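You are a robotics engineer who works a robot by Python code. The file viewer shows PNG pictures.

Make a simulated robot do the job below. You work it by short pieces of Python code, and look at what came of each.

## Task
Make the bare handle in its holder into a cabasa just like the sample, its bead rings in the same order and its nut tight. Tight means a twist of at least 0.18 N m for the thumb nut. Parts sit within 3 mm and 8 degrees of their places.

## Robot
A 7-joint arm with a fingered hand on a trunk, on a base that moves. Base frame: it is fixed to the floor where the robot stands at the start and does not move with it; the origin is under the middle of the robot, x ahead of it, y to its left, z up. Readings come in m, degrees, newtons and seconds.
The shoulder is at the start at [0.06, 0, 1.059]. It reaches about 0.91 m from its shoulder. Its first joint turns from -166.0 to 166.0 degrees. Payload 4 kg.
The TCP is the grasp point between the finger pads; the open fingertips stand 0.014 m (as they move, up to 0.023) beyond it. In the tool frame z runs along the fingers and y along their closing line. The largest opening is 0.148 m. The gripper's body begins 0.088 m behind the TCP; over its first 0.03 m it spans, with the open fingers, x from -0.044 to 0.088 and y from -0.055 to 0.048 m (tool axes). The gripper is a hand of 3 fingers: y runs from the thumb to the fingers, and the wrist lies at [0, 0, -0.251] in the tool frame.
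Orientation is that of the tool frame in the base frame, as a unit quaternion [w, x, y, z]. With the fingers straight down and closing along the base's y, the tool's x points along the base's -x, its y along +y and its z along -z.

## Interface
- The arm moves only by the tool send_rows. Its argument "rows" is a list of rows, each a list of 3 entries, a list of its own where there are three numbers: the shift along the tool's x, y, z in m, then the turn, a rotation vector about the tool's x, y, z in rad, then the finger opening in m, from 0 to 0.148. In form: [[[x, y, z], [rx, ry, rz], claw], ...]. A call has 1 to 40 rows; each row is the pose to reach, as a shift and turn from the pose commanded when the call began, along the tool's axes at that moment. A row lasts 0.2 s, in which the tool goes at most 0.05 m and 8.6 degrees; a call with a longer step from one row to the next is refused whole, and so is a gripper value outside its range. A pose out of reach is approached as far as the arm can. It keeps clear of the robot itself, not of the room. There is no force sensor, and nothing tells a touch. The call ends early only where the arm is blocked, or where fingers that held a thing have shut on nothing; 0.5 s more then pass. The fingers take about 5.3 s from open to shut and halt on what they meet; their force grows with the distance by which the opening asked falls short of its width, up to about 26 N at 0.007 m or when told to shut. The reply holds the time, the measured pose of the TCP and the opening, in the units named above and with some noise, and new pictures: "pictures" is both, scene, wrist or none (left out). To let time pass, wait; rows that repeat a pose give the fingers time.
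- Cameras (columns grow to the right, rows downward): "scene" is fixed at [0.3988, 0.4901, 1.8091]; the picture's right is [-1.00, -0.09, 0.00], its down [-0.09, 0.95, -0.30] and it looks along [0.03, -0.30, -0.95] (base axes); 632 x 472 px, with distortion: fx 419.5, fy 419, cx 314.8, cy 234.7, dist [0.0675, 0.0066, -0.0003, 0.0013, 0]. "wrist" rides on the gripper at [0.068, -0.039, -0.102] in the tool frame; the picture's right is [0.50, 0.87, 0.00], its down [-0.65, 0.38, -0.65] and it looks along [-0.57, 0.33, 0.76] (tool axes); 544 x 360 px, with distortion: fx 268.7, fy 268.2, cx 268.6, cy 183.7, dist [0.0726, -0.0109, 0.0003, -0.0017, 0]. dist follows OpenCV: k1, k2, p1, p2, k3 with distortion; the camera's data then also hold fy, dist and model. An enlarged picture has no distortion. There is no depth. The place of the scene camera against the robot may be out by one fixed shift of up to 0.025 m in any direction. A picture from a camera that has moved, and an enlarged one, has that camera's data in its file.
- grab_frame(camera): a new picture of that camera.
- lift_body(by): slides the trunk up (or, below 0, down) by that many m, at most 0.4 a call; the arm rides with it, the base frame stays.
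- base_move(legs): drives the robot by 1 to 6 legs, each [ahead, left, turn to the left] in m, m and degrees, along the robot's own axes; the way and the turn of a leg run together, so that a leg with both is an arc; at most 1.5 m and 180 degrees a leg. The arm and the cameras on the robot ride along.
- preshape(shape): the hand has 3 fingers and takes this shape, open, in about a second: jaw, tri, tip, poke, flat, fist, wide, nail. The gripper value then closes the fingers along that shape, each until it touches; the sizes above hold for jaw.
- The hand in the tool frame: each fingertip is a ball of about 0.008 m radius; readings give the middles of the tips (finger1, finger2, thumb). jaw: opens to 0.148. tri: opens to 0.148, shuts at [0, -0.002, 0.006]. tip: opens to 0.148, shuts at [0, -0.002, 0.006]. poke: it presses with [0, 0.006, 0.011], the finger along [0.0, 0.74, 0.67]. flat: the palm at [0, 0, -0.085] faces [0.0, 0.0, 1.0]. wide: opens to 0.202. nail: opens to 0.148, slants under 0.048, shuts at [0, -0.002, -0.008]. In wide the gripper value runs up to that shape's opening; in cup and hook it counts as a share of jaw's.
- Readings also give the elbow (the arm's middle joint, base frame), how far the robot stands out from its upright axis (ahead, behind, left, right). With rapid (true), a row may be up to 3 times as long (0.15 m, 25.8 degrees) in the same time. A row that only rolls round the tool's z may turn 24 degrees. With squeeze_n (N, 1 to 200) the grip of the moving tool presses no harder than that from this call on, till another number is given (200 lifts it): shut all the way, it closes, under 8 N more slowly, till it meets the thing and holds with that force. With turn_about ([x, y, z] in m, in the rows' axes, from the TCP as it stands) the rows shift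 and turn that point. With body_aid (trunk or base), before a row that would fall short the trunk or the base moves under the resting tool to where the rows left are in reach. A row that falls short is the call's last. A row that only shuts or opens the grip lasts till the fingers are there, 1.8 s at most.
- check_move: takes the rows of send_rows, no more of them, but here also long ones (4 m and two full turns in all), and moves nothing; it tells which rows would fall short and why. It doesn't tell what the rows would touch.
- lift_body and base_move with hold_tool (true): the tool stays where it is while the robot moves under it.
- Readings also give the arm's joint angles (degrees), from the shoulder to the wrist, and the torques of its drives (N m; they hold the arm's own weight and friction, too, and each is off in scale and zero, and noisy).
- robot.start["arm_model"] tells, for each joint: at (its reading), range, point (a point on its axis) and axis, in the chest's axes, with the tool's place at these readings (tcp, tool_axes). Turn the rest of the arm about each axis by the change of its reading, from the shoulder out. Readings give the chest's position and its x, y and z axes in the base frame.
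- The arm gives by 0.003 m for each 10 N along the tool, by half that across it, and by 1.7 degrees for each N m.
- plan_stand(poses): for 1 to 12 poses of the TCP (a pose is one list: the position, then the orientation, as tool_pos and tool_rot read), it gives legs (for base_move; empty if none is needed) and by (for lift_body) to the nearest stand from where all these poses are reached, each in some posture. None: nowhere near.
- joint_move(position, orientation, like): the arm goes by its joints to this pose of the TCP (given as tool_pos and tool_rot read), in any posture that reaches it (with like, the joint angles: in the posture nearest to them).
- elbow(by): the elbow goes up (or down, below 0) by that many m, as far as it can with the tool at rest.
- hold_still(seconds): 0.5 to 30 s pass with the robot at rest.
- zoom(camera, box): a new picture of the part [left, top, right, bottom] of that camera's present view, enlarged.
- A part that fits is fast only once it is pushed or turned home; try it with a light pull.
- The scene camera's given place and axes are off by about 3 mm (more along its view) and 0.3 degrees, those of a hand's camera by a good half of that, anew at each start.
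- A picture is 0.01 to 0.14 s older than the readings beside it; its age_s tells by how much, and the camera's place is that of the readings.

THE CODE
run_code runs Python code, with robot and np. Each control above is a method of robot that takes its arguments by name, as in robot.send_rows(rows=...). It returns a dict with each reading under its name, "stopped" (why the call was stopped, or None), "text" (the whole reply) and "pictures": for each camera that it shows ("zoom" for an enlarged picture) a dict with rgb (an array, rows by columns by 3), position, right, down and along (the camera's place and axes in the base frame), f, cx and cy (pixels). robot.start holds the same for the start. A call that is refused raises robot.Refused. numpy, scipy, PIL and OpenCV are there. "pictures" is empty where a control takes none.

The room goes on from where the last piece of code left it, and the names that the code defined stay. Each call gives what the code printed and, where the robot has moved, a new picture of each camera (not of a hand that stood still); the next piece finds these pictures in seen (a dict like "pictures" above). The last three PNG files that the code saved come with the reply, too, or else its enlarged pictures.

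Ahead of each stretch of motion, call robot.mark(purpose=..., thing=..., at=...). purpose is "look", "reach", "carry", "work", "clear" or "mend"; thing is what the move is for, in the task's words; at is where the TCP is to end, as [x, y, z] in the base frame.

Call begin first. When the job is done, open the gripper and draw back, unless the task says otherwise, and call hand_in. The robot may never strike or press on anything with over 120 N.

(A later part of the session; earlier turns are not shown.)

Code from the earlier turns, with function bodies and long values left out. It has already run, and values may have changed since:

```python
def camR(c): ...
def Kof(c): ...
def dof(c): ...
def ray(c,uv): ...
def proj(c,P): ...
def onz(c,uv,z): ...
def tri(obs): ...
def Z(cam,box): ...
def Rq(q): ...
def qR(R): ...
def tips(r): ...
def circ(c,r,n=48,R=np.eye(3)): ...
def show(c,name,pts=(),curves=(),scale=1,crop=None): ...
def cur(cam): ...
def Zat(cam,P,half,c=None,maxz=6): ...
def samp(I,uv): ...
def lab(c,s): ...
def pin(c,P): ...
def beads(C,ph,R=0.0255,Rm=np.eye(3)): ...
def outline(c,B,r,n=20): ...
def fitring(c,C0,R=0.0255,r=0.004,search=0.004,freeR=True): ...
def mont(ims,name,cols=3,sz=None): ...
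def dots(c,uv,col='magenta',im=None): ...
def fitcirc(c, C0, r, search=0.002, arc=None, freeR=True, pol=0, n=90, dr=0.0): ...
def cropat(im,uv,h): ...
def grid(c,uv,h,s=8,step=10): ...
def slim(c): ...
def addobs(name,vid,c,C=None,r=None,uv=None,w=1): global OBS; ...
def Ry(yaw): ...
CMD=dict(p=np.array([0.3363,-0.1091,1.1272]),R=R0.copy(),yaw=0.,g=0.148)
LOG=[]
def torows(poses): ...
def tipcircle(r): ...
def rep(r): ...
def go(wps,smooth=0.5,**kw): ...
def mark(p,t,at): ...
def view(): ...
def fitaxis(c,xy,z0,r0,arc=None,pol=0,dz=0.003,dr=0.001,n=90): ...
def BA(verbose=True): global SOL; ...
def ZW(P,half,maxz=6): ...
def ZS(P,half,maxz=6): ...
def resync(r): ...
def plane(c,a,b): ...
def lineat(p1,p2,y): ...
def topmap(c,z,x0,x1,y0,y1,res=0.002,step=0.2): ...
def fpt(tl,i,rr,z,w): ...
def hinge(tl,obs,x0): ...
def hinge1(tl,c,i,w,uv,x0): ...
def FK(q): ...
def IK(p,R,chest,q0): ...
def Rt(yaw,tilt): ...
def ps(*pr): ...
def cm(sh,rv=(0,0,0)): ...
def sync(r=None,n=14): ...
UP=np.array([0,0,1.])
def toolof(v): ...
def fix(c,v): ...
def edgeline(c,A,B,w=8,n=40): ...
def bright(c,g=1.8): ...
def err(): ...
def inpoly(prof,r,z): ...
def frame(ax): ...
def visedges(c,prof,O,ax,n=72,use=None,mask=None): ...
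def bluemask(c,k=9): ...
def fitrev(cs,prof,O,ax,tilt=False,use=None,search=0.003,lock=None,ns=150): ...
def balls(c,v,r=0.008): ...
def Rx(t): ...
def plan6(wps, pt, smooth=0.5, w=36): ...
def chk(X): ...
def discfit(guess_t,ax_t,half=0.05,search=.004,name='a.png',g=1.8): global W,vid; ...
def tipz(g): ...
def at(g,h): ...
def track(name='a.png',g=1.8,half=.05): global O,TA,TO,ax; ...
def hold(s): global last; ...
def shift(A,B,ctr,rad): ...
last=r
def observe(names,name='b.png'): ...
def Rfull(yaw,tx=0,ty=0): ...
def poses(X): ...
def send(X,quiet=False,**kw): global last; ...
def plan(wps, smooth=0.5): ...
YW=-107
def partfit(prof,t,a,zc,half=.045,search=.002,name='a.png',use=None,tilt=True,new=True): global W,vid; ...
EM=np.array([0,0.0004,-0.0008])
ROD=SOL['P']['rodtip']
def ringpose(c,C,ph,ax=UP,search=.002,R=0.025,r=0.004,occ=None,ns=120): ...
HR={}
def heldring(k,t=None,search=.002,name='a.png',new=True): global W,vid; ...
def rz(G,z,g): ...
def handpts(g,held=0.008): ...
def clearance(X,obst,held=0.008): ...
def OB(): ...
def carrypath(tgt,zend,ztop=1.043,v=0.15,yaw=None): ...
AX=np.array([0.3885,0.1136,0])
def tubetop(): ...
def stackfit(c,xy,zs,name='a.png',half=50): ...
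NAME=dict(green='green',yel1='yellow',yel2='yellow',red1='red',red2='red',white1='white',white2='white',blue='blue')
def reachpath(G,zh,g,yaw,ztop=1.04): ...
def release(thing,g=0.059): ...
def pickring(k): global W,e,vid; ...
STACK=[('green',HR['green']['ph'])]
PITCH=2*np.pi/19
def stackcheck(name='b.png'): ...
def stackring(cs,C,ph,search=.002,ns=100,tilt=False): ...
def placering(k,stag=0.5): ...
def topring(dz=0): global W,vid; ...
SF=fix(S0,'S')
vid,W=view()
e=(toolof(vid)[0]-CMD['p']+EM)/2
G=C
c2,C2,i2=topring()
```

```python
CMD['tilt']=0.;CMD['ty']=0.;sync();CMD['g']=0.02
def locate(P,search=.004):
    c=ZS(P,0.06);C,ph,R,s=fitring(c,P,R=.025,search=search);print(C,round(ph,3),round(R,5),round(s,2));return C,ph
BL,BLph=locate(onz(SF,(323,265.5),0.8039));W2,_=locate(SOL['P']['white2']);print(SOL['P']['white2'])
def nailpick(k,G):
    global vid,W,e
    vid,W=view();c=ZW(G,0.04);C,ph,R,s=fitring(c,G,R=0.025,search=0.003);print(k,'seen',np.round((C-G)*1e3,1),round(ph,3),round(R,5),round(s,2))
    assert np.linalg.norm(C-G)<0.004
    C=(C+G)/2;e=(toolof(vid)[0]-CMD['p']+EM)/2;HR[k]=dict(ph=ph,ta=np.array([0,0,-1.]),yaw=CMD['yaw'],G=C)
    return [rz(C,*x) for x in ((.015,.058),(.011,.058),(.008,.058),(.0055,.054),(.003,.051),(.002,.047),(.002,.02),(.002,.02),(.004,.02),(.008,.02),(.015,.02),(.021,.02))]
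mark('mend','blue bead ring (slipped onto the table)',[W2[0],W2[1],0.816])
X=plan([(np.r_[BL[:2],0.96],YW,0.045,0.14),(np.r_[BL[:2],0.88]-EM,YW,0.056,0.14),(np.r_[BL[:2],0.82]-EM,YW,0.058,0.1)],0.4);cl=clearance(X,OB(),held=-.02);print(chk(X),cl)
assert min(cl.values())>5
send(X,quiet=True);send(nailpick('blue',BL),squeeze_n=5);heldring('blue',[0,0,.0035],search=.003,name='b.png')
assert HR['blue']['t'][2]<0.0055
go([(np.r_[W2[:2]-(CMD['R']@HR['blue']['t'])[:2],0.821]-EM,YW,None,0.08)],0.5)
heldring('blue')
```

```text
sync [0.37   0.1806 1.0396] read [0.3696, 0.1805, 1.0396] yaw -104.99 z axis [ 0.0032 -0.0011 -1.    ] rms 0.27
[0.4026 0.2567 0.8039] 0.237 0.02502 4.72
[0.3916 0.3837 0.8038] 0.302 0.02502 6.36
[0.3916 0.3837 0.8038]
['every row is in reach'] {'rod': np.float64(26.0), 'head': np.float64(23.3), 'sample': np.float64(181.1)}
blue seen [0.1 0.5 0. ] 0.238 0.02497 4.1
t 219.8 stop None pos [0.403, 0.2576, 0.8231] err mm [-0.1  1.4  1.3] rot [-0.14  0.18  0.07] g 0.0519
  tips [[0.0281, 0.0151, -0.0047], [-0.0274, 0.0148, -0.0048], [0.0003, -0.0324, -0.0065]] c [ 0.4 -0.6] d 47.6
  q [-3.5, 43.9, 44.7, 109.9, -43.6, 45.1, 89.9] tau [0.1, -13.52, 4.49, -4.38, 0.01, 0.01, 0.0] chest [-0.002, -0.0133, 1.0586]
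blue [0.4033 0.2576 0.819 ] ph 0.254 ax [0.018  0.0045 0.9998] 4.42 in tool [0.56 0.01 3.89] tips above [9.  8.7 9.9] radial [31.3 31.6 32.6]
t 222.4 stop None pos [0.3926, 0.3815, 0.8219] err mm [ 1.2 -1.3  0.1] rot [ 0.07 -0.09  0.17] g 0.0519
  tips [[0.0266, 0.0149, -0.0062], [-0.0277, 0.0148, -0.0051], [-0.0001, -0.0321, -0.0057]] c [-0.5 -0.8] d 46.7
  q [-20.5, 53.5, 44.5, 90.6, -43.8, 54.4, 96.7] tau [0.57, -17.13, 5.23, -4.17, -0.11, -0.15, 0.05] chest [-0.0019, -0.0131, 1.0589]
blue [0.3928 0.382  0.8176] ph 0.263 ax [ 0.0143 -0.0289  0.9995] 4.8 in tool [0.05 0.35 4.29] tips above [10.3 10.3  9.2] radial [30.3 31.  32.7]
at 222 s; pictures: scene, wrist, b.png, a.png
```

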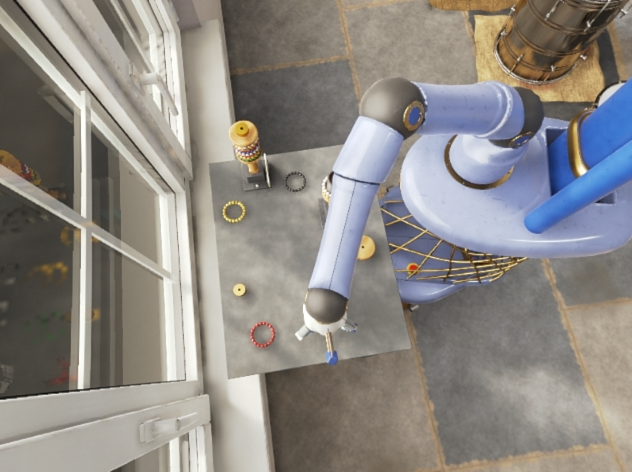

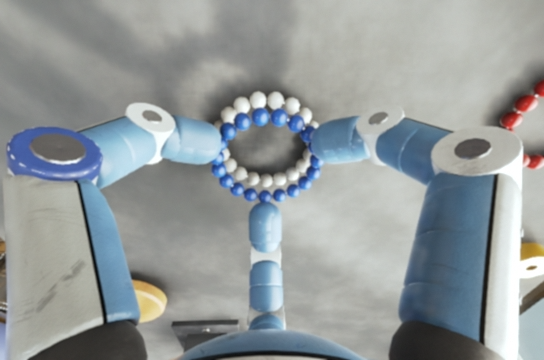

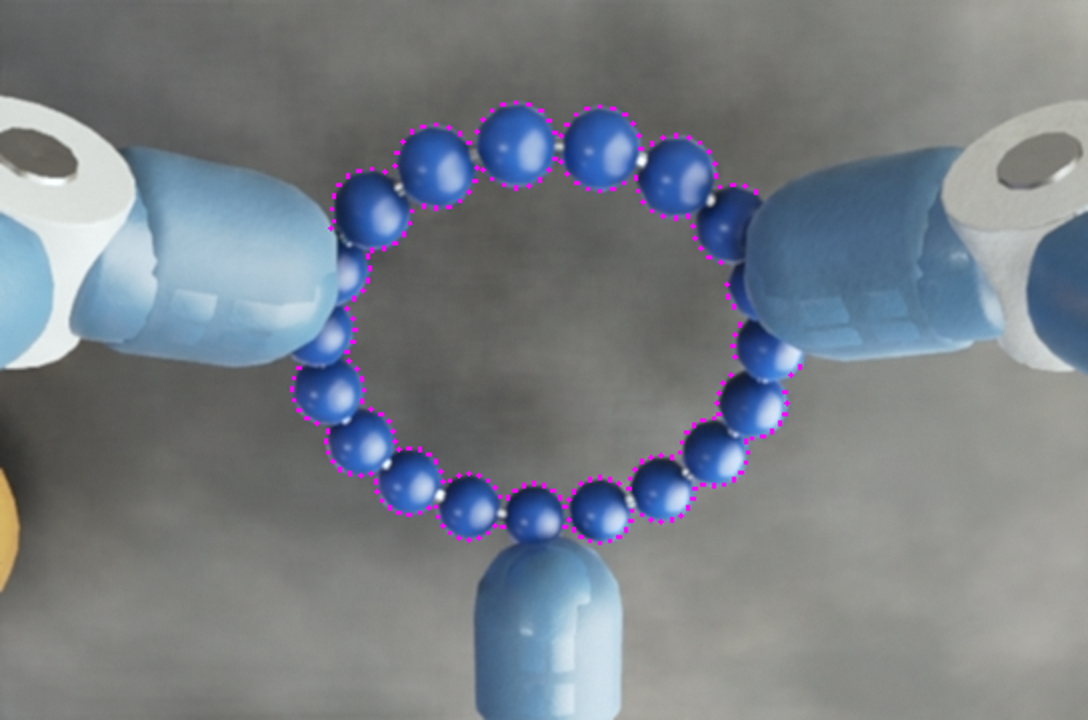

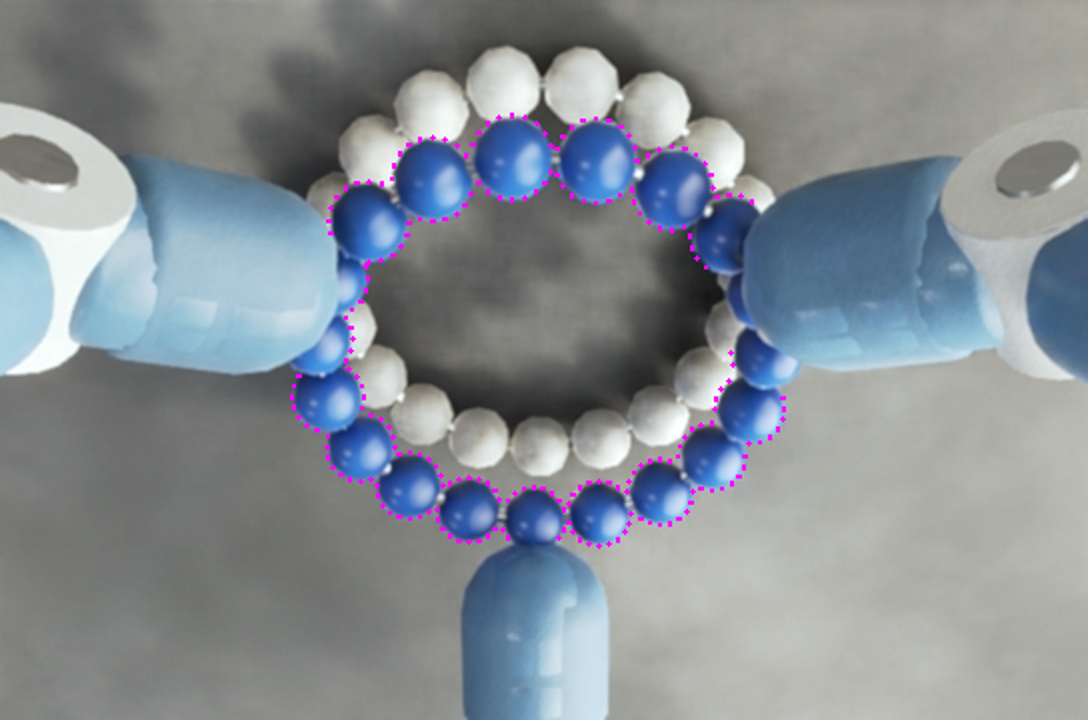

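```python
def regrip(k,B):
    global e
    c=ZW(B,0.04);Cb,ph,R,s=fitring(c,B,R=0.025,search=0.002,freeR=False);d=Cb-HR[k]['C'];print('pedestal',Cb,round(s,2),'offset',d*1e3);assert np.linalg.norm(d[:2])<0.005
    y=CMD['yaw'];p=CMD['p']+np.r_[0.6*d[:2],d[2]+0.0083]
    send([np.r_[p+0.003*UP,y,.02],np.r_[p+0.001*UP,y,.02],np.r_[p,y,.02],np.r_[p,y,.064]],quiet=True)
    C=heldring(k,name='c.png');e=(toolof(vid)[0]-CMD['p'])*0.7;return C
C=regrip('blue',W2);assert abs(C[2]-0.812)<0.002
def padgrip(k,C):
    send([rz(C,*x) for x in ((.013,.064),(.011,.064),(.009,.061),(.007,.058),(.0065,.046),(.0065,.046))],squeeze_n=5);heldring(k,[0,0,-.005],name='b.png')
    send([rz(C,z,.046) for z in (.009,.014,.021)]);heldring(k,search=.003)
padgrip('blue',C)
```

```text
pedestal [0.3923 0.3831 0.8038] 4.59 offset [ -0.5426   1.1011 -13.7409]
blue [0.3924 0.3835 0.8102] ph 0.269 ax [-0.0038  0.0048  1.    ] 4.68 in tool [0.12 0.15 4.44] tips above [3.9 3.3 4.1] radial [38.9 38.4 40.6]
t 226.2 stop None pos [0.3927, 0.3834, 0.8085] err mm [ 1.1 -0.1  0.8] rot [ 0.23 -0.12  0.17] g 0.0579
  tips [[0.0288, 0.0166, -0.0021], [-0.0292, 0.0167, -0.0023], [0.0004, -0.0345, -0.0021]] c [-0.2 -0.7] d 51.6
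  q [-21.3, 54.9, 43.3, 90.2, -44.5, 53.1, 97.1] tau [-0.28, -16.49, 4.74, -4.2, -0.15, -0.18, 0.04] chest [-0.002, -0.0132, 1.0589]
blue [0.3922 0.3837 0.8142] ph 0.269 ax [ 0.0067 -0.0087  0.9999] 4.58 in tool [ 0.34 -0.3  -5.97] tips above [-3.7 -3.5 -4.2] radial [33.1 34.1 34.2]
t 227.2 stop None pos [0.3928, 0.3848, 0.8219] err mm [ 1.2  1.3 -0.3] rot [ 0.14 -0.18  0.17] g 0.0575
  tips [[0.0296, 0.0175, -0.0028], [-0.0292, 0.0167, -0.0023], [0.0004, -0.0345, -0.0021]] c [ 0.4 -0.3] d 52.4
  q [-21.0, 53.4, 44.1, 90.3, -43.4, 54.3, 96.5] tau [-0.1, -16.45, 4.74, -4.67, -0.06, 0.01, -0.02] chest [-0.0021, -0.0132, 1.0589]
blue [0.3925 0.3853 0.8288] ph 0.265 ax [ 0.0186 -0.018   0.9997] 4.78 in tool [ 0.43 -0.27 -6.35] tips above [-3.3 -3.4 -5.1] radial [34.2 34.2 34.1]
at 227 s; pictures: scene, wrist, c.png, b.png, a.png
```

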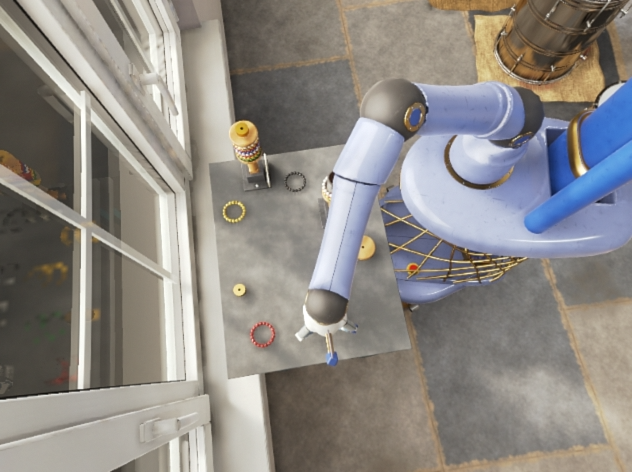

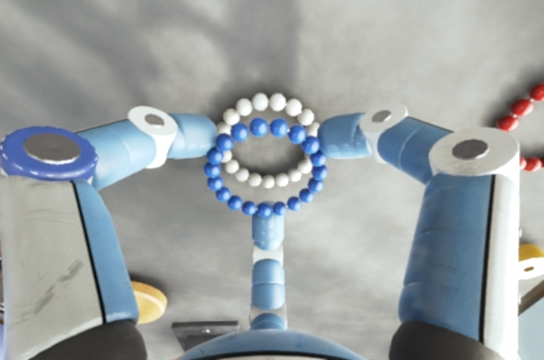

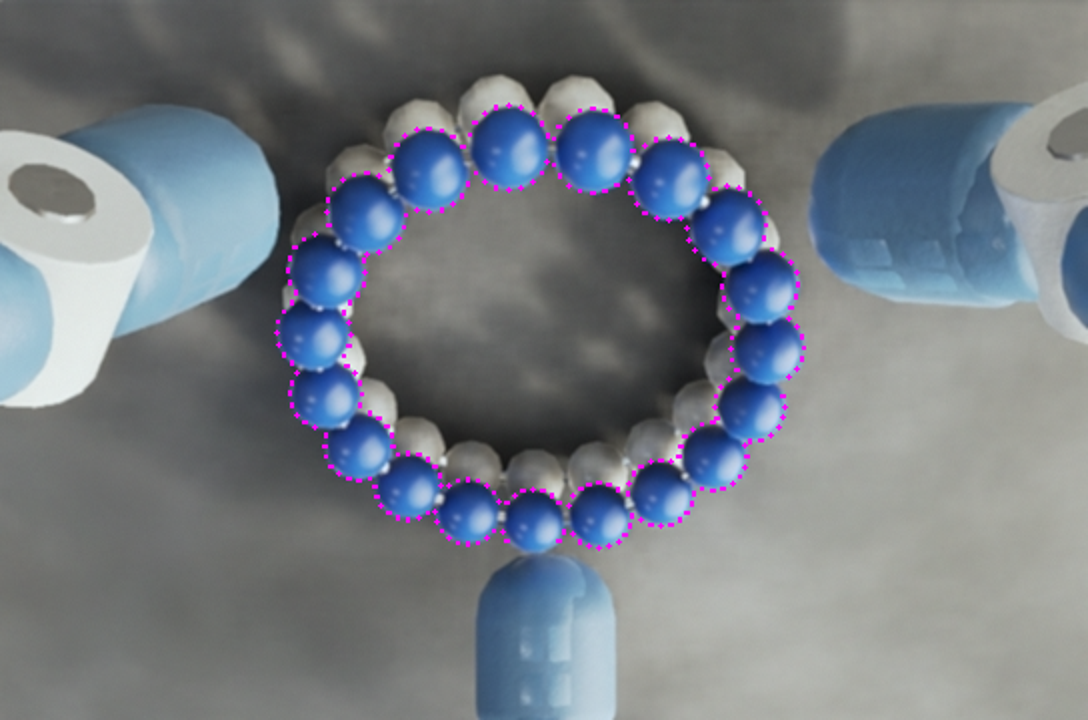

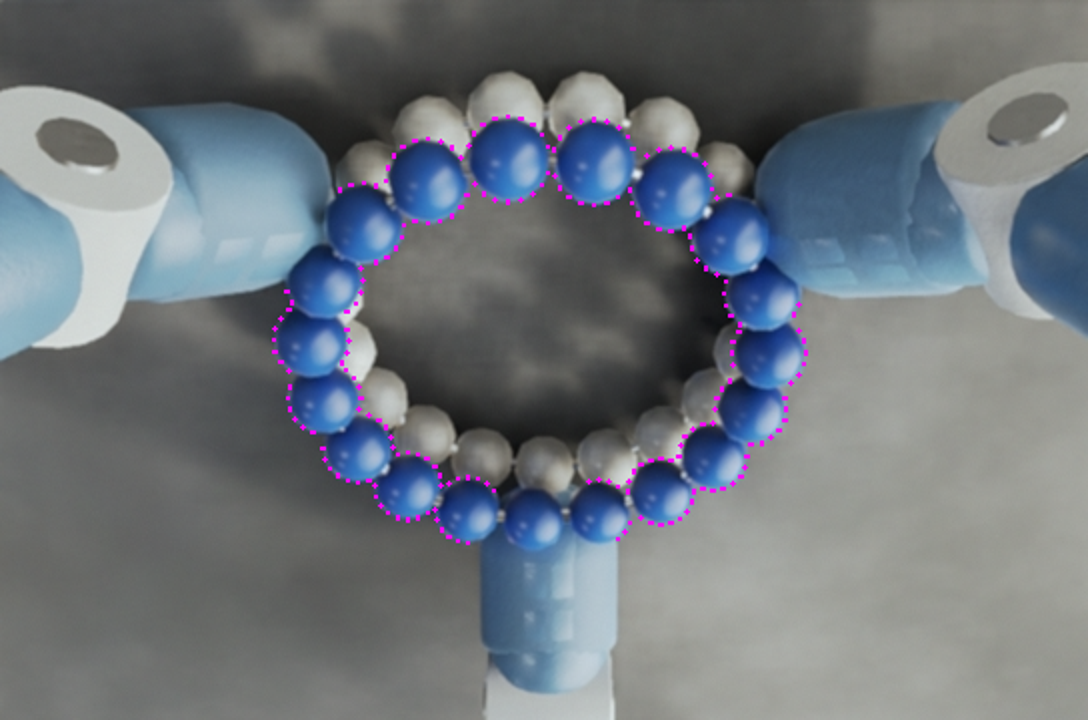

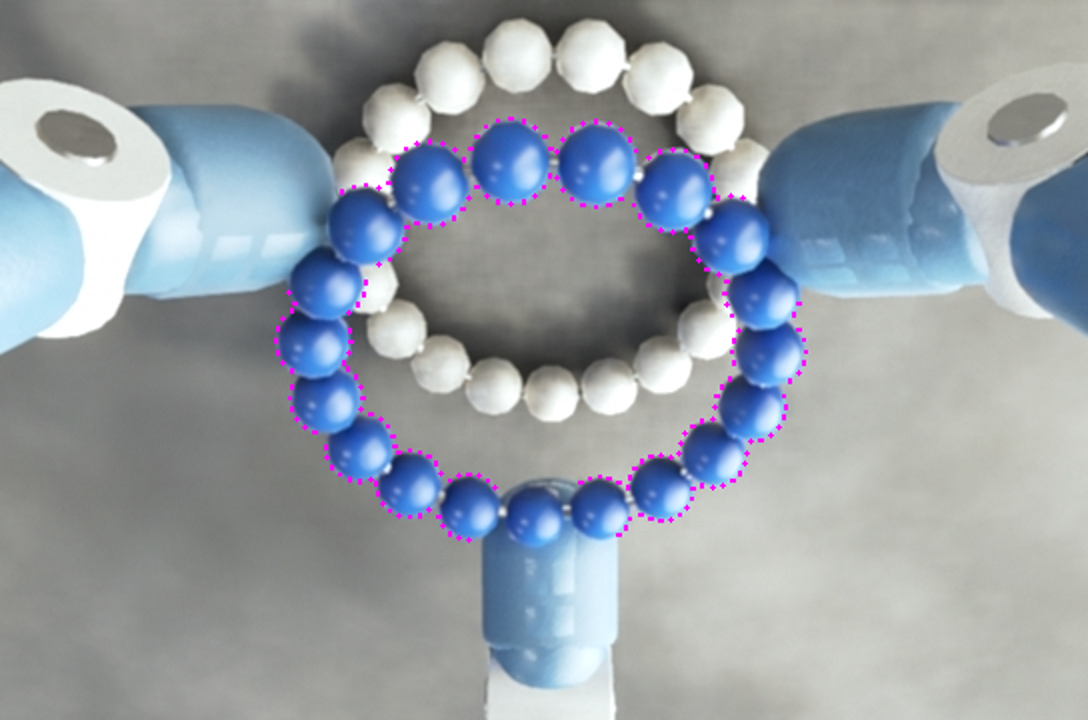

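```python
def placering(k,stag=0.5):
    h=HR[k];assert -0.010<h['t'][2]<0.0053 and np.hypot(*h['ta'][:2])<0.07
    mark('carry',NAME[k]+' bead ring',[AX[0],AX[1],0.937+h['t'][2]+0.008*len(STACK)])
    dph=(STACK[-1][1]+PITCH*stag-h['ph']-np.radians(YW-CMD['yaw'])+PITCH/2)%PITCH-PITCH/2;yaw=YW+np.degrees(dph)
    X=carrypath(AX-EM+[0.0003,0,0]-Ry(yaw)@h['t'],1.0062+h['t'][2],yaw=yaw);ck=chk(X);cl=clearance(X,dict(OB(),head=(ROD[:2],.02,.997),rings=(ROD[:2],.03,.9305+.008*len(STACK))),held=h['t'][2]+.004);print(round(yaw,1),ck,cl)
    assert ck==['every row is in reach'] and cl['sample']>15 and cl['rod']>6 and cl['head']>3 and cl['rings']>3
    send(X,quiet=True);t0=h['t'];C=heldring(k,name='b.png');assert np.linalg.norm(HR[k]['t']-t0)<0.0025 and HR[k]['s']>3.6
    d=tubetop()-C;print('offset',d*1e3);assert np.linalg.norm(d[:2])<0.0045
    p=CMD['p']+np.r_[0.6*d[:2],0];ph=HR[k]['ph'];z=0.9372+HR[k]['t'][2]+0.008*len(STACK)
    go([(p-0.005*UP,yaw,None,0.02),(np.r_[p[:2],max(p[2]-0.014,z)],yaw,None,0.03),(np.r_[p[:2],z],yaw,None,0.06)],smooth=0.3)
    STACK.append((k,ph))
placering('blue');release('blue bead ring',0.066);c2,C2,i2=topring();i2.resize((1088,720)).save('c.png')
```

```text
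-115.4 ['every row is in reach'] {'rod': np.float64(15.4), 'head': np.float64(4.8), 'sample': np.float64(148.4), 'rings': np.float64(35.4)}
time: 228.1
tool_pos: [0.3921, 0.3812, 0.8474]
tool_rot: [0.002, 0.806, 0.592, 0.001]
grip_width: 0.0485
shape: nail
fingertips: [[0.0273, 0.016, -0.0067], [-0.0274, 0.0164, -0.0071], [0.0004, -0.0318, -0.0067]]
joint angles: [-20.2, 50.7, 45.1, 90.3, -41.2, 56.8, 95.7]
joint torques: [-0.28, -16.07, 4.72, -4.73, 0.01, 0.02, 0.04]
elbow: [0.3093, 0.1063, 1.2518]
joints allow a turn about the tool's z of: [140.0, -280.0]
trunk travel left (down, up): [-0.494, 0.096]
robot x, y, heading: [0.0013, -0.0131, 0.1]
stands out: [0.458, 0.293, 0.5, 0.282]
chest position: [-0.002, -0.013, 1.0589]
chest axes: [[1.0, 0.0014, -0.0001], [-0.0014, 1.0, -0.0004], [0.0001, 0.0004, 1.0]]
stopped in row 3: the held thing left the tool; the commanded pose is now the measured one
sync [0.3914 0.3813 0.8477] read [0.3921, 0.3812, 0.8474] yaw -107.31 z axis [ 0.0041 -0.0017 -1.    ] rms 0.29
Traceback (most recent call last):
  File "code86", line 13, in <module>
    placering('blue');release('blue bead ring',0.066);c2,C2,i2=topring();i2.resize((1088,720)).save('c.png')
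    ~~~~~~~~~^^^^^^^^
  File "code86", line 8, in placering
    send(X,quiet=True);t0=h['t'];C=heldring(k,name='b.png');assert np.linalg.norm(HR[k]['t']-t0)<0.0025 and HR[k]['s']>3.6
    ~~~~^^^^^^^^^^^^^^
  File "code55", line 14, in send
    print(r['text']);sync(r);raise RuntimeError('stopped: '+str(r['stopped']))
                             ^^^^^^^^^^^^^^^^^^^^^^^^^^^^^^^^^^^^^^^^^^^^^^^^^
RuntimeError: stopped: stopped in row 3: the held thing left the tool; the commanded pose is now the measured one
at 228 s; pictures: scene, wrist
```

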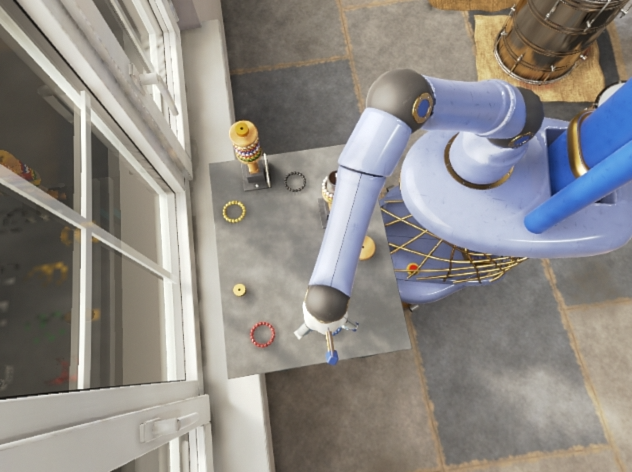

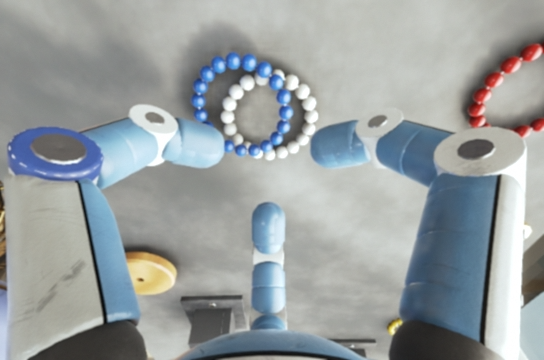

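```python
CMD['tilt']=0.;CMD['ty']=0.;sync();CMD['g']=0.046
vid,W=view();WF=fix(W,vid)
P=onz(WF,(243,106),0.812);c=ZW((P+W2)/2,0.055)
best=max((ringpose(c,P,ph,UP,.003) for ph in (0,.11,.22)),key=lambda x:x[3]);print(best[:4])
b2=ringpose(c,W2,.302,UP,.003);print(b2[:4]);mont([best[4],b2[4]],'a.png',2,(816,540))
```

```text
sync [0.3914 0.3813 0.8477] read [0.3921, 0.3812, 0.8474] yaw -107.31 z axis [ 0.004  -0.0017 -1.    ] rms 0.27
(array([0.3757, 0.3896, 0.8106]), np.float64(-0.07894699500990253), array([-0.224 ,  0.0764,  0.9716]), np.float64(4.22))
(array([0.3932, 0.384 , 0.8039]), np.float64(0.30846447357922285), array([-0.0013,  0.0004,  1.    ]), np.float64(4.91))
at 228 s; pictures: scene, wrist, a.png
```

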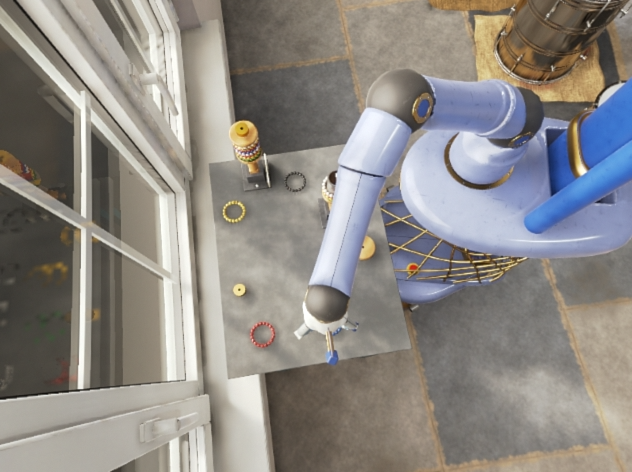

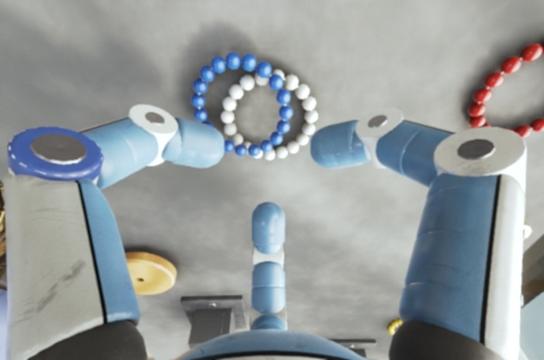

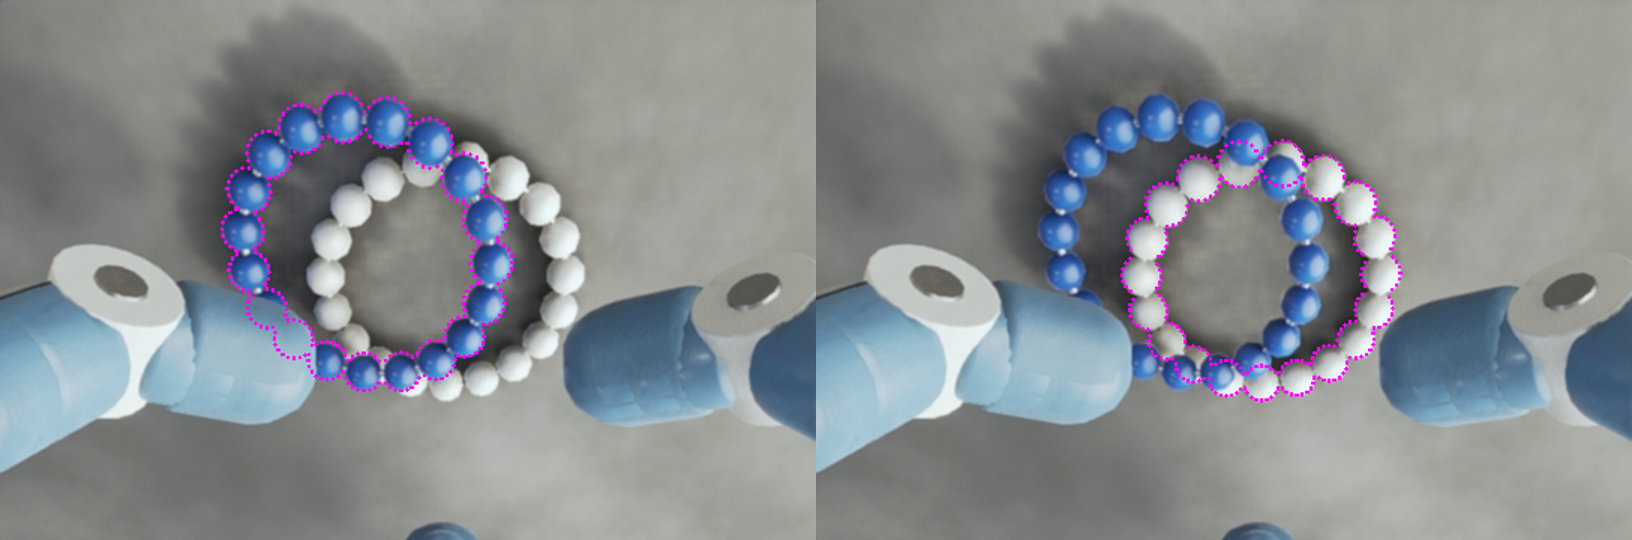

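```python
BL,BLph,BLn=best[0],best[1],best[2];W2=b2[0]*[1,1,0]+0.8038*UP
A=(-108.5,-11.5,0);Rh=Rfull(*A);print(-Rh[:,2],BLn)
mark('mend','blue bead ring (lying across the white one)',[BL[0],BL[1],0.8125])
def tz(z,g): return np.r_[np.r_[BL[:2],.8106]-Rh[:,2]*(z-.0106)/(-Rh[2,2])-e,A[0],g,A[1:]]
e=np.zeros(3)
go([(tz(.032,0)[:3],A,0.058,0.04),(tz(.0205,0)[:3],A,0.06,0.03)],0.3)
HR['blue']=dict(ph=BLph,ta=Rh.T@BLn,yaw=CMD['yaw']);C=heldring('blue',Rh.T@(BL-CMD['p']),name='b.png')
e=(toolof(vid)[0]-CMD['p']-(C-BL))*0.8;print(e*1e3)
```

```text
[-0.1891  0.0633  0.9799] [-0.224   0.0764  0.9716]
t 230.0 stop None pos [0.3735, 0.3905, 0.8202] err mm [-0.3  0.2 -0.3] rot [-0.06  0.15 -0.17] g 0.0584
  tips [[0.0335, 0.019, -0.0018], [-0.033, 0.0185, -0.0017], [0.0, -0.0367, -0.0021]] c [0.4 1. ] d 59.4
  q [-31.7, 48.7, 36.4, 95.4, -50.7, 51.7, 111.8] tau [0.06, -16.6, 4.22, -4.56, -0.25, -0.02, 0.03] chest [-0.002, -0.0131, 1.0589]
blue [0.3748 0.39   0.8107] ph -0.078 ax [-0.2443  0.0847  0.966 ] 4.44 in tool [ 0.11 -0.8   9.44] tips above [10.   9.8 13.8] radial [39.2 38.7 35.1]
[ 0.6929 -0.3215 -0.3606]
at 230 s; pictures: scene, wrist, b.png
```

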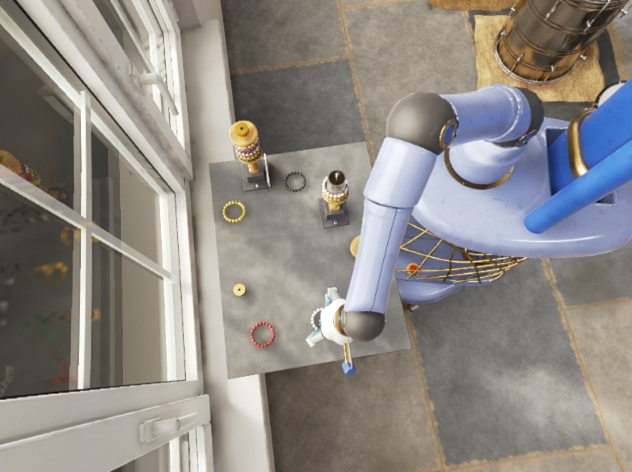

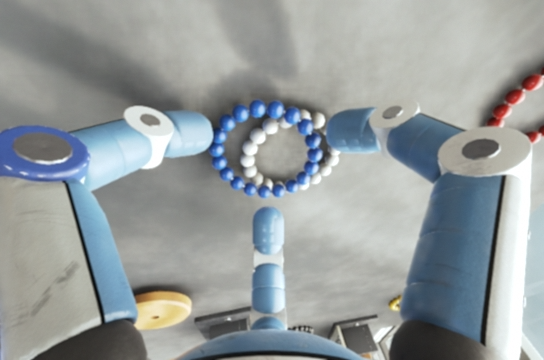

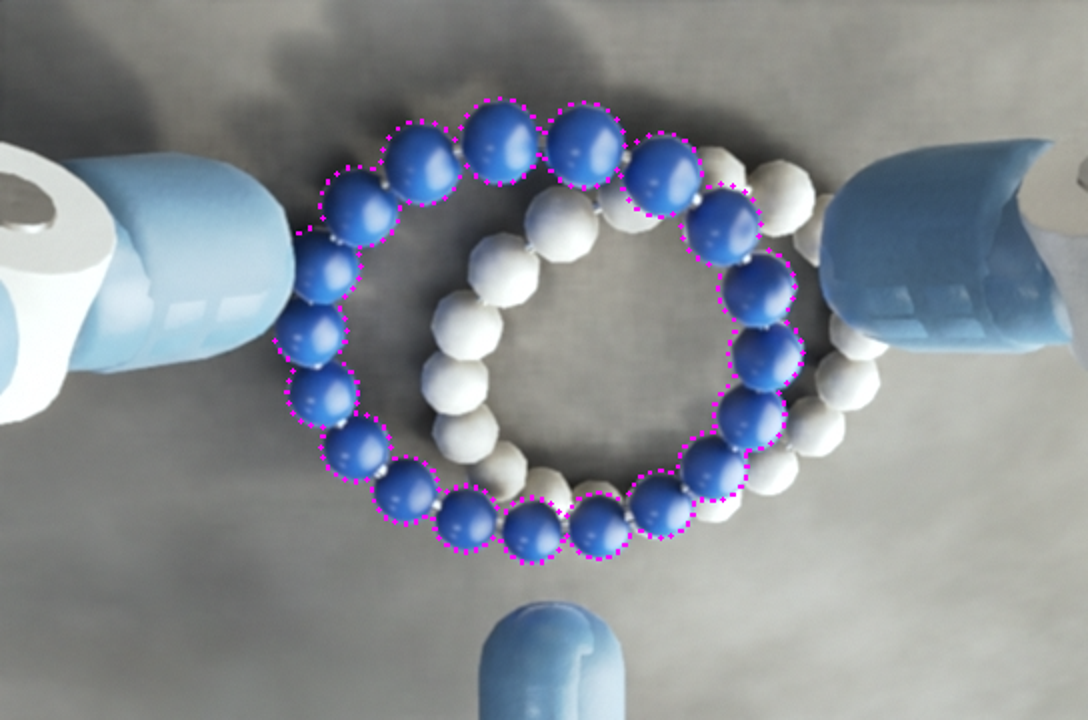

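```python
import inspect
print(CMD)
print(last['text'] if isinstance(last,dict) and 'text' in last else last)
vid,W=view()
from PIL import Image
Image.fromarray(W['rgb']).resize((1088,720),Image.LANCZOS).save('w.png')
```

```text
{'p': array([0.3738, 0.3903, 0.8205]), 'R': array([[ 0.3173,  0.9293,  0.1891],
       [ 0.9483, -0.3109, -0.0633],
       [ 0.    ,  0.1994, -0.9799]]), 'yaw': np.float64(-108.5), 'g': np.float64(0.06), 'tilt': np.float64(-11.5), 'ty': np.float64(0.0)}
time: 230.0
tool_pos: [0.3735, 0.3905, 0.8202]
tool_rot: [0.081, 0.808, 0.58, 0.057]
grip_width: 0.0584
shape: nail
fingertips: [[0.0335, 0.019, -0.0018], [-0.033, 0.0185, -0.0017], [0.0, -0.0367, -0.0021]]
joint angles: [-31.7, 48.7, 36.4, 95.4, -50.7, 51.7, 111.8]
joint torques: [0.06, -16.6, 4.22, -4.56, -0.25, -0.02, 0.03]
elbow: [0.2763, 0.1493, 1.258]
joints allow a turn about the tool's z of: [140.0, -290.0]
trunk travel left (down, up): [-0.494, 0.096]
robot x, y, heading: [0.0013, -0.0131, 0.1]
stands out: [0.433, 0.293, 0.516, 0.282]
chest position: [-0.002, -0.0131, 1.0589]
chest axes: [[1.0, 0.0014, -0.0002], [-0.0014, 1.0, -0.0002], [0.0002, 0.0002, 1.0]]
at 230 s; pictures: w.png
```

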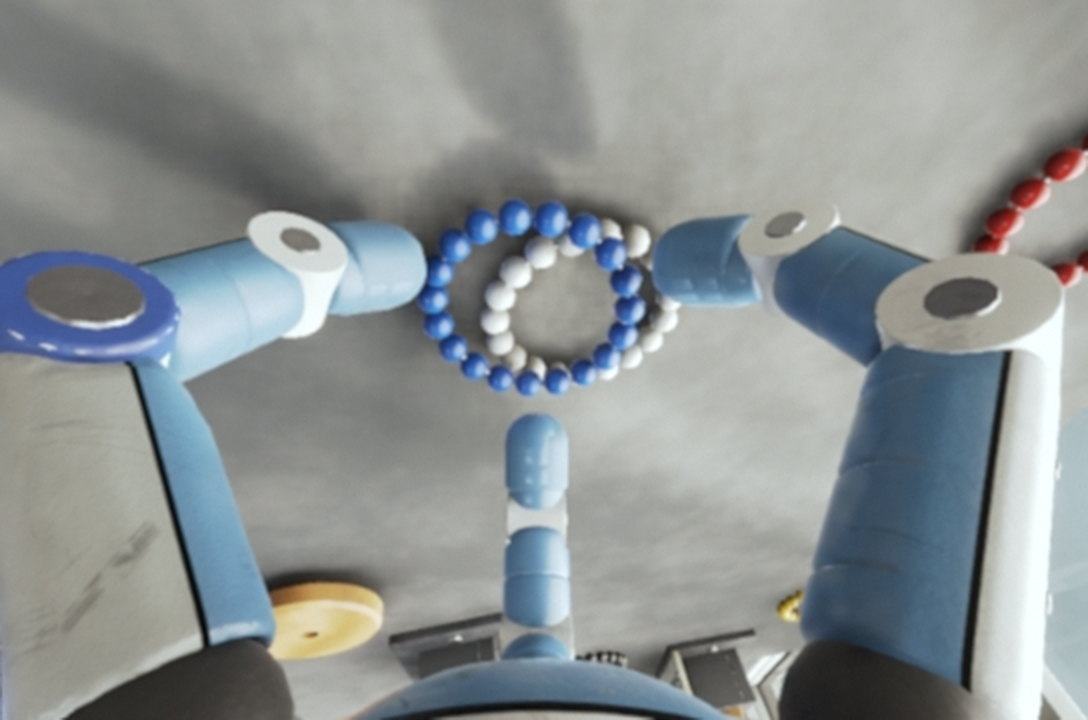

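```python
for c,r in LOG[-52:]:
    ft=np.array(r['fingertips'])*1e3
    print(r['time'],np.round(c['p'],4),round(float(c['yaw']),1),'g',round(float(c['g']),4),'w',r['grip_width'],'z',r['tool_pos'][2],'rad',np.round(np.hypot(ft[:,0],ft[:,1]),1),'tz',np.round(ft[:,2],1),r['stopped'] or '')
a=robot.zoom(camera='wrist',box=[120,80,270,180])['pictures']['zoom']['rgb'];b=robot.zoom(camera='wrist',box=[290,80,440,180])['pictures']['zoom']['rgb'];c_=robot.zoom(camera='wrist',box=[195,185,345,285])['pictures']['zoom']['rgb']
print(a.shape)
Image.fromarray(np.hstack([a,b,c_])).save('a.png')
```

```text
133.6 [0.5167 0.3243 0.8042] -107.0 g 0.02 w 0.0512 z 0.8062 rad [31.1 31.1 32.4] tz [-6.  -6.1 -5.5] 
135.3 [0.5167 0.3243 0.8152] -107.0 g 0.02 w 0.0514 z 0.8145 rad [32.2 30.6 32.4] tz [-6.  -6.1 -5.5] 
137.3 [0.5167 0.3243 0.8152] -107.0 g 0.02 w 0.0514 z 0.8143 rad [32.2 30.6 31.8] tz [-6.  -6.1 -5.1] 
140.3 [0.5167 0.3243 0.8152] -107.0 g 0.02 w 0.0516 z 0.8143 rad [31.  31.4 31.8] tz [-5.6 -4.8 -5.1] 
144.3 [0.3879 0.1132 1.01  ] -107.0 g 0.02 w 0.0516 z 1.0095 rad [31.8 32.4 31.8] tz [-6.  -4.9 -5.1] 
146.4 [0.3888 0.1133 0.9405] -107.0 g 0.02 w 0.0516 z 0.9409 rad [31.8 32.4 31.8] tz [-6.  -4.9 -5.1] 
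147.8 [0.3888 0.1133 0.9405] -107.0 g 0.059 w 0.059 z 0.9412 rad [36.5 37.3 36. ] tz [-0.9 -1.6 -1.4] 
151.6 [0.5389 0.2089 0.8208] -107.0 g 0.058 w 0.0591 z 0.8213 rad [36.5 37.3 36. ] tz [-0.9 -1.6 -1.4] 
153.5 [0.5392 0.2093 0.8012] -107.0 g 0.02 w 0.0538 z 0.8057 rad [33.2 33.4 34.9] tz [-4.1 -4.6 -4.1] 
154.6 [0.5392 0.2093 0.8152] -107.0 g 0.02 w 0.0519 z 0.8152 rad [31.4 31.3 34.3] tz [-5.9 -6.1 -4.5] 
158.5 [0.3897 0.1126 1.01  ] -100.7 g 0.02 w 0.0515 z 1.0086 rad [31.4 31.8 32.9] tz [-5.9 -6.  -4.6] 
160.7 [0.3893 0.1131 0.9485] -100.7 g 0.02 w 0.0515 z 0.948 rad [31.4 31.8 33.4] tz [-5.9 -6.  -5.8] 
162.0 [0.3893 0.1131 0.9485] -100.7 g 0.059 w 0.0581 z 0.9482 rad [36.3 36.5 37.5] tz [-1.9 -1.7 -1.6] 
166.0 [0.2947 0.4014 0.8208] -107.0 g 0.058 w 0.0584 z 0.8188 rad [36.3 36.5 37.9] tz [-1.9 -1.7 -2.1] 
167.9 [0.2946 0.4023 0.8024] -107.0 g 0.02 w 0.054 z 0.8054 rad [32.8 33.2 35.2] tz [-4.  -4.3 -3. ] 
169.1 [0.2946 0.4023 0.8164] -107.0 g 0.02 w 0.053 z 0.8154 rad [31.1 31.7 33.5] tz [-5.  -4.2 -5. ] 
173.5 [0.3892 0.1129 1.01  ] -99.0 g 0.02 w 0.0525 z 1.0095 rad [31.8 32.5 33.5] tz [-5.2 -5.  -5. ] 
175.4 [0.3891 0.1132 0.9577] -99.0 g 0.02 w 0.0522 z 0.9567 rad [31.5 32.5 33.5] tz [-6.2 -5.  -5. ] 
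176.7 [0.3891 0.1132 0.9577] -99.0 g 0.059 w 0.0586 z 0.9571 rad [36.2 37.  37.1] tz [-2.5 -1.1 -2. ] 
180.4 [0.4058 0.2498 0.8208] -107.0 g 0.058 w 0.0586 z 0.8196 rad [37.6 36.8 37.1] tz [-1.8 -1.4 -2. ] 
182.1 [0.4062 0.2496 0.8018] -107.0 g 0.02 w 0.0531 z 0.8044 rad [33.  32.7 35.5] tz [-4.8 -5.2 -4.8] 
183.4 [0.4062 0.2496 0.8158] -107.0 g 0.02 w 0.0512 z 0.8145 rad [32.  31.4 33.3] tz [-6.6 -6.4 -5.3] 
187.2 [0.3892 0.1122 1.01  ] -99.2 g 0.02 w 0.0509 z 1.0093 rad [32.5 31.4 31.6] tz [-6.4 -5.9 -5.8] 
189.1 [0.3887 0.1127 0.9643] -99.2 g 0.02 w 0.0509 z 0.9639 rad [32.5 31.7 31.6] tz [-6.4 -5.9 -5.8] 
190.3 [0.3887 0.1127 0.9643] -99.2 g 0.059 w 0.058 z 0.9639 rad [37.  37.5 36.9] tz [-1.6 -0.7 -0.5] 
193.7 [0.2939 0.3155 0.8208] -107.0 g 0.058 w 0.0584 z 0.8215 rad [37.  37.  36.9] tz [-1.6 -1.9 -1.6] 
195.5 [0.2945 0.3139 0.801 ] -107.0 g 0.02 w 0.0532 z 0.8032 rad [33.9 33.2 34.5] tz [-4.7 -5.4 -4.8] 
196.8 [0.2945 0.3139 0.815 ] -107.0 g 0.02 w 0.0519 z 0.816 rad [31.9 32.2 33.4] tz [-5.6 -6.4 -4.8] 
198.8 [0.389  0.1123 1.01  ] -115.1 g 0.02 w 0.0364 z 0.9763 rad [24.5 23.9 28.9] tz [-7.7 -7.3 -8.9] stopped in row 9: the held thing left the tool; the commanded pose is now the measured one
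198.8 [0.3324 0.2325 0.9763] -114.0 g 0.02 w 0.0364 z 0.9763 rad [24.5 23.9 28.9] tz [-7.7 -7.3 -8.9] stopped in row 9: the held thing left the tool; the commanded pose is now the measured one
198.8 [0.3324 0.2326 0.9763] -114.0 g 0.02 w 0.0364 z 0.9763 rad [24.5 23.9 28.9] tz [-7.7 -7.3 -8.9] stopped in row 9: the held thing left the tool; the commanded pose is now the measured one
201.7 [0.3489 0.2586 0.8208] -97.0 g 0.058 w 0.0565 z 0.8215 rad [36.3 36.4 36.2] tz [-3.  -2.2 -1.7] 
203.8 [0.3504 0.2575 0.8026] -97.0 g 0.02 w 0.0542 z 0.8052 rad [33.1 33.2 33. ] tz [-3.4 -3.8 -4.7] 
204.7 [0.3504 0.2575 0.8046] -97.0 g 0.02 w 0.0542 z 0.8055 rad [33.1 33.2 33. ] tz [-3.4 -3.8 -4.7] 
205.7 [0.3504 0.2575 0.8066] -97.0 g 0.02 w 0.0542 z 0.8074 rad [33.1 33.2 33. ] tz [-3.4 -3.8 -4.7] 
206.6 [0.3504 0.2575 0.8111] -97.0 g 0.02 w 0.0524 z 0.8129 rad [32.1 32.4 32.5] tz [-5.  -4.9 -5.9] 
208.1 [0.3504 0.2575 0.8111] -97.0 g 0.02 w 0.0523 z 0.8128 rad [32.1 32.4 32.5] tz [-5.  -4.9 -5.9] 
208.8 [0.3504 0.2575 0.8111] -97.0 g 0.02 w 0.0523 z 0.8129 rad [32.1 32.4 32.5] tz [-5.  -4.9 -5.9] 
210.8 [0.3504 0.2575 0.8111] -97.0 g 0.02 w 0.0521 z 0.8128 rad [31.5 32.4 32.5] tz [-4.4 -4.9 -5.9] 
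213.4 [0.3877 0.1133 1.01  ] -105.2 g 0.02 w 0.0237 z 1.0396 rad [18.7 18.6 20. ] tz [-9.3 -8.3 -8. ] stopped in row 12: the held thing left the tool; the commanded pose is now the measured one
213.4 [0.3699 0.1806 1.0396] -105.0 g 0.02 w 0.0237 z 1.0396 rad [18.7 18.6 20. ] tz [-9.3 -8.3 -8. ] stopped in row 12: the held thing left the tool; the commanded pose is now the measured one
213.4 [0.37   0.1806 1.0396] -105.0 g 0.02 w 0.0237 z 1.0396 rad [18.7 18.6 20. ] tz [-9.3 -8.3 -8. ] stopped in row 12: the held thing left the tool; the commanded pose is now the measured one
216.5 [0.4026 0.2563 0.8208] -107.0 g 0.058 w 0.0567 z 0.8198 rad [37.  36.8 36.3] tz [-1.7 -2.1 -2.5] 
219.8 [0.4031 0.2562 0.8218] -107.0 g 0.02 w 0.0519 z 0.8231 rad [31.9 31.1 32.4] tz [-4.7 -4.8 -6.5] 
222.4 [0.3914 0.3828 0.8218] -107.0 g 0.02 w 0.0519 z 0.8219 rad [30.5 31.4 32.1] tz [-6.2 -5.1 -5.7] 
224.4 [0.3911 0.3834 0.8164] -107.0 g 0.064 w 0.0634 z 0.8143 rad [39.1 38.3 40.5] tz [0.8 0.8 0.5] 
226.2 [0.3916 0.3835 0.8077] -107.0 g 0.046 w 0.0579 z 0.8085 rad [33.2 33.6 34.5] tz [-2.1 -2.3 -2.1] 
227.2 [0.3916 0.3835 0.8222] -107.0 g 0.046 w 0.0575 z 0.8219 rad [34.4 33.6 34.5] tz [-2.8 -2.3 -2.1] 
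228.1 [0.3889 0.1127 0.9999] -115.4 g 0.046 w 0.0485 z 0.8474 rad [31.6 31.9 31.8] tz [-6.7 -7.1 -6.7] stopped in row 3: the held thing left the tool; the commanded pose is now the measured one
228.1 [0.3914 0.3813 0.8477] -107.3 g 0.046 w 0.0485 z 0.8474 rad [31.6 31.9 31.8] tz [-6.7 -7.1 -6.7] stopped in row 3: the held thing left the tool; the commanded pose is now the measured one
228.1 [0.3914 0.3813 0.8477] -107.3 g 0.046 w 0.0485 z 0.8474 rad [31.6 31.9 31.8] tz [-6.7 -7.1 -6.7] stopped in row 3: the held thing left the tool; the commanded pose is now the measured one
230.0 [0.3738 0.3903 0.8205] -108.5 g 0.06 w 0.0584 z 0.8202 rad [38.5 37.8 36.7] tz [-1.8 -1.7 -2.1] 
(358, 544, 3)
at 230 s; pictures: a.png
```

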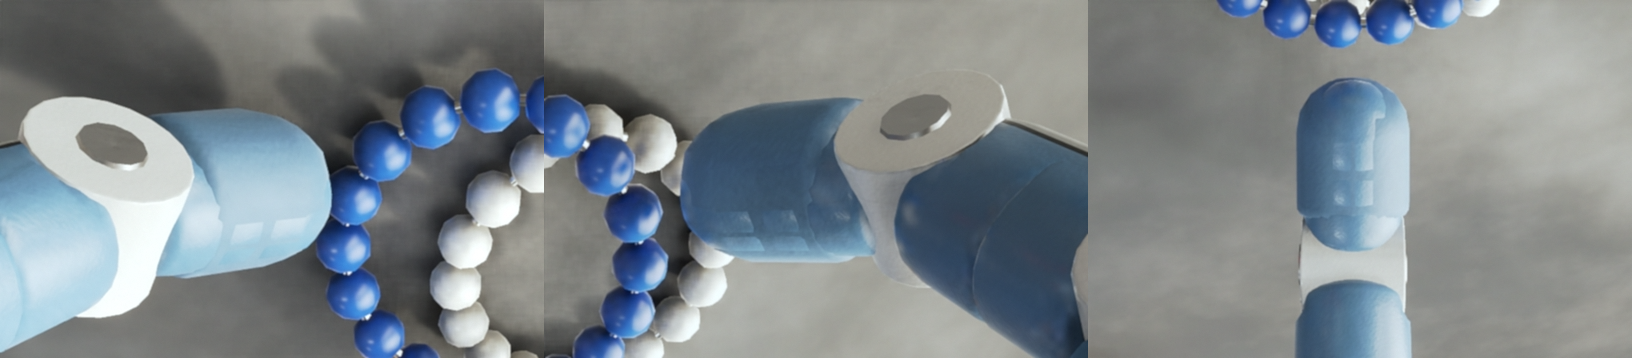

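```python
print(e)
send([tz(.0165,.059),tz(.0138,.056)],quiet=True)
send([tz(.0128,.054),tz(.0128,.02),tz(.0128,.02)],squeeze_n=2)
print(last['fingertips'],last['grip_width'])
print({k:v for k,v in HR['blue'].items() if k!='im'})
vid,W=view();p,R=toolof(vid)
ax0=np.array([np.sin(np.radians(14))*np.cos(np.radians(161)),np.sin(np.radians(14))*np.sin(np.radians(161)),np.cos(np.radians(14))])
c=ZW(BL,0.04);Image.fromarray(c['rgb']).resize((1088,720)).save('a.png')
```

```text
[ 0.0007 -0.0003 -0.0004]
t 232.0 stop None pos [0.3743, 0.3898, 0.8135] err mm [-0.3 -0.3  0.3] rot [ 0.03  0.23 -0.07] g 0.0523
  tips [[0.0274, 0.0165, -0.0046], [-0.0285, 0.0166, -0.0049], [0.0003, -0.0328, -0.0059]] c [-0.6 -0.2] d 49.2
  q [-32.0, 49.3, 35.8, 95.6, -51.3, 50.9, 112.2] tau [0.05, -15.77, 3.7, -4.33, -0.17, -0.03, 0.05] chest [-0.0021, -0.0132, 1.0589]
[[0.0274, 0.0165, -0.0046], [-0.0285, 0.0166, -0.0049], [0.0003, -0.0328, -0.0059]] 0.0523
{'t': array([ 0.0001, -0.0008,  0.0094]), 'ph': np.float64(-0.07837802743005766), 'ta': array([ 0.0024, -0.064 , -0.9979]), 'yaw': np.float64(-108.5), 'C': array([0.3748, 0.39  , 0.8107]), 's': np.float64(4.44)}
at 232 s; pictures: scene, wrist, a.png
```

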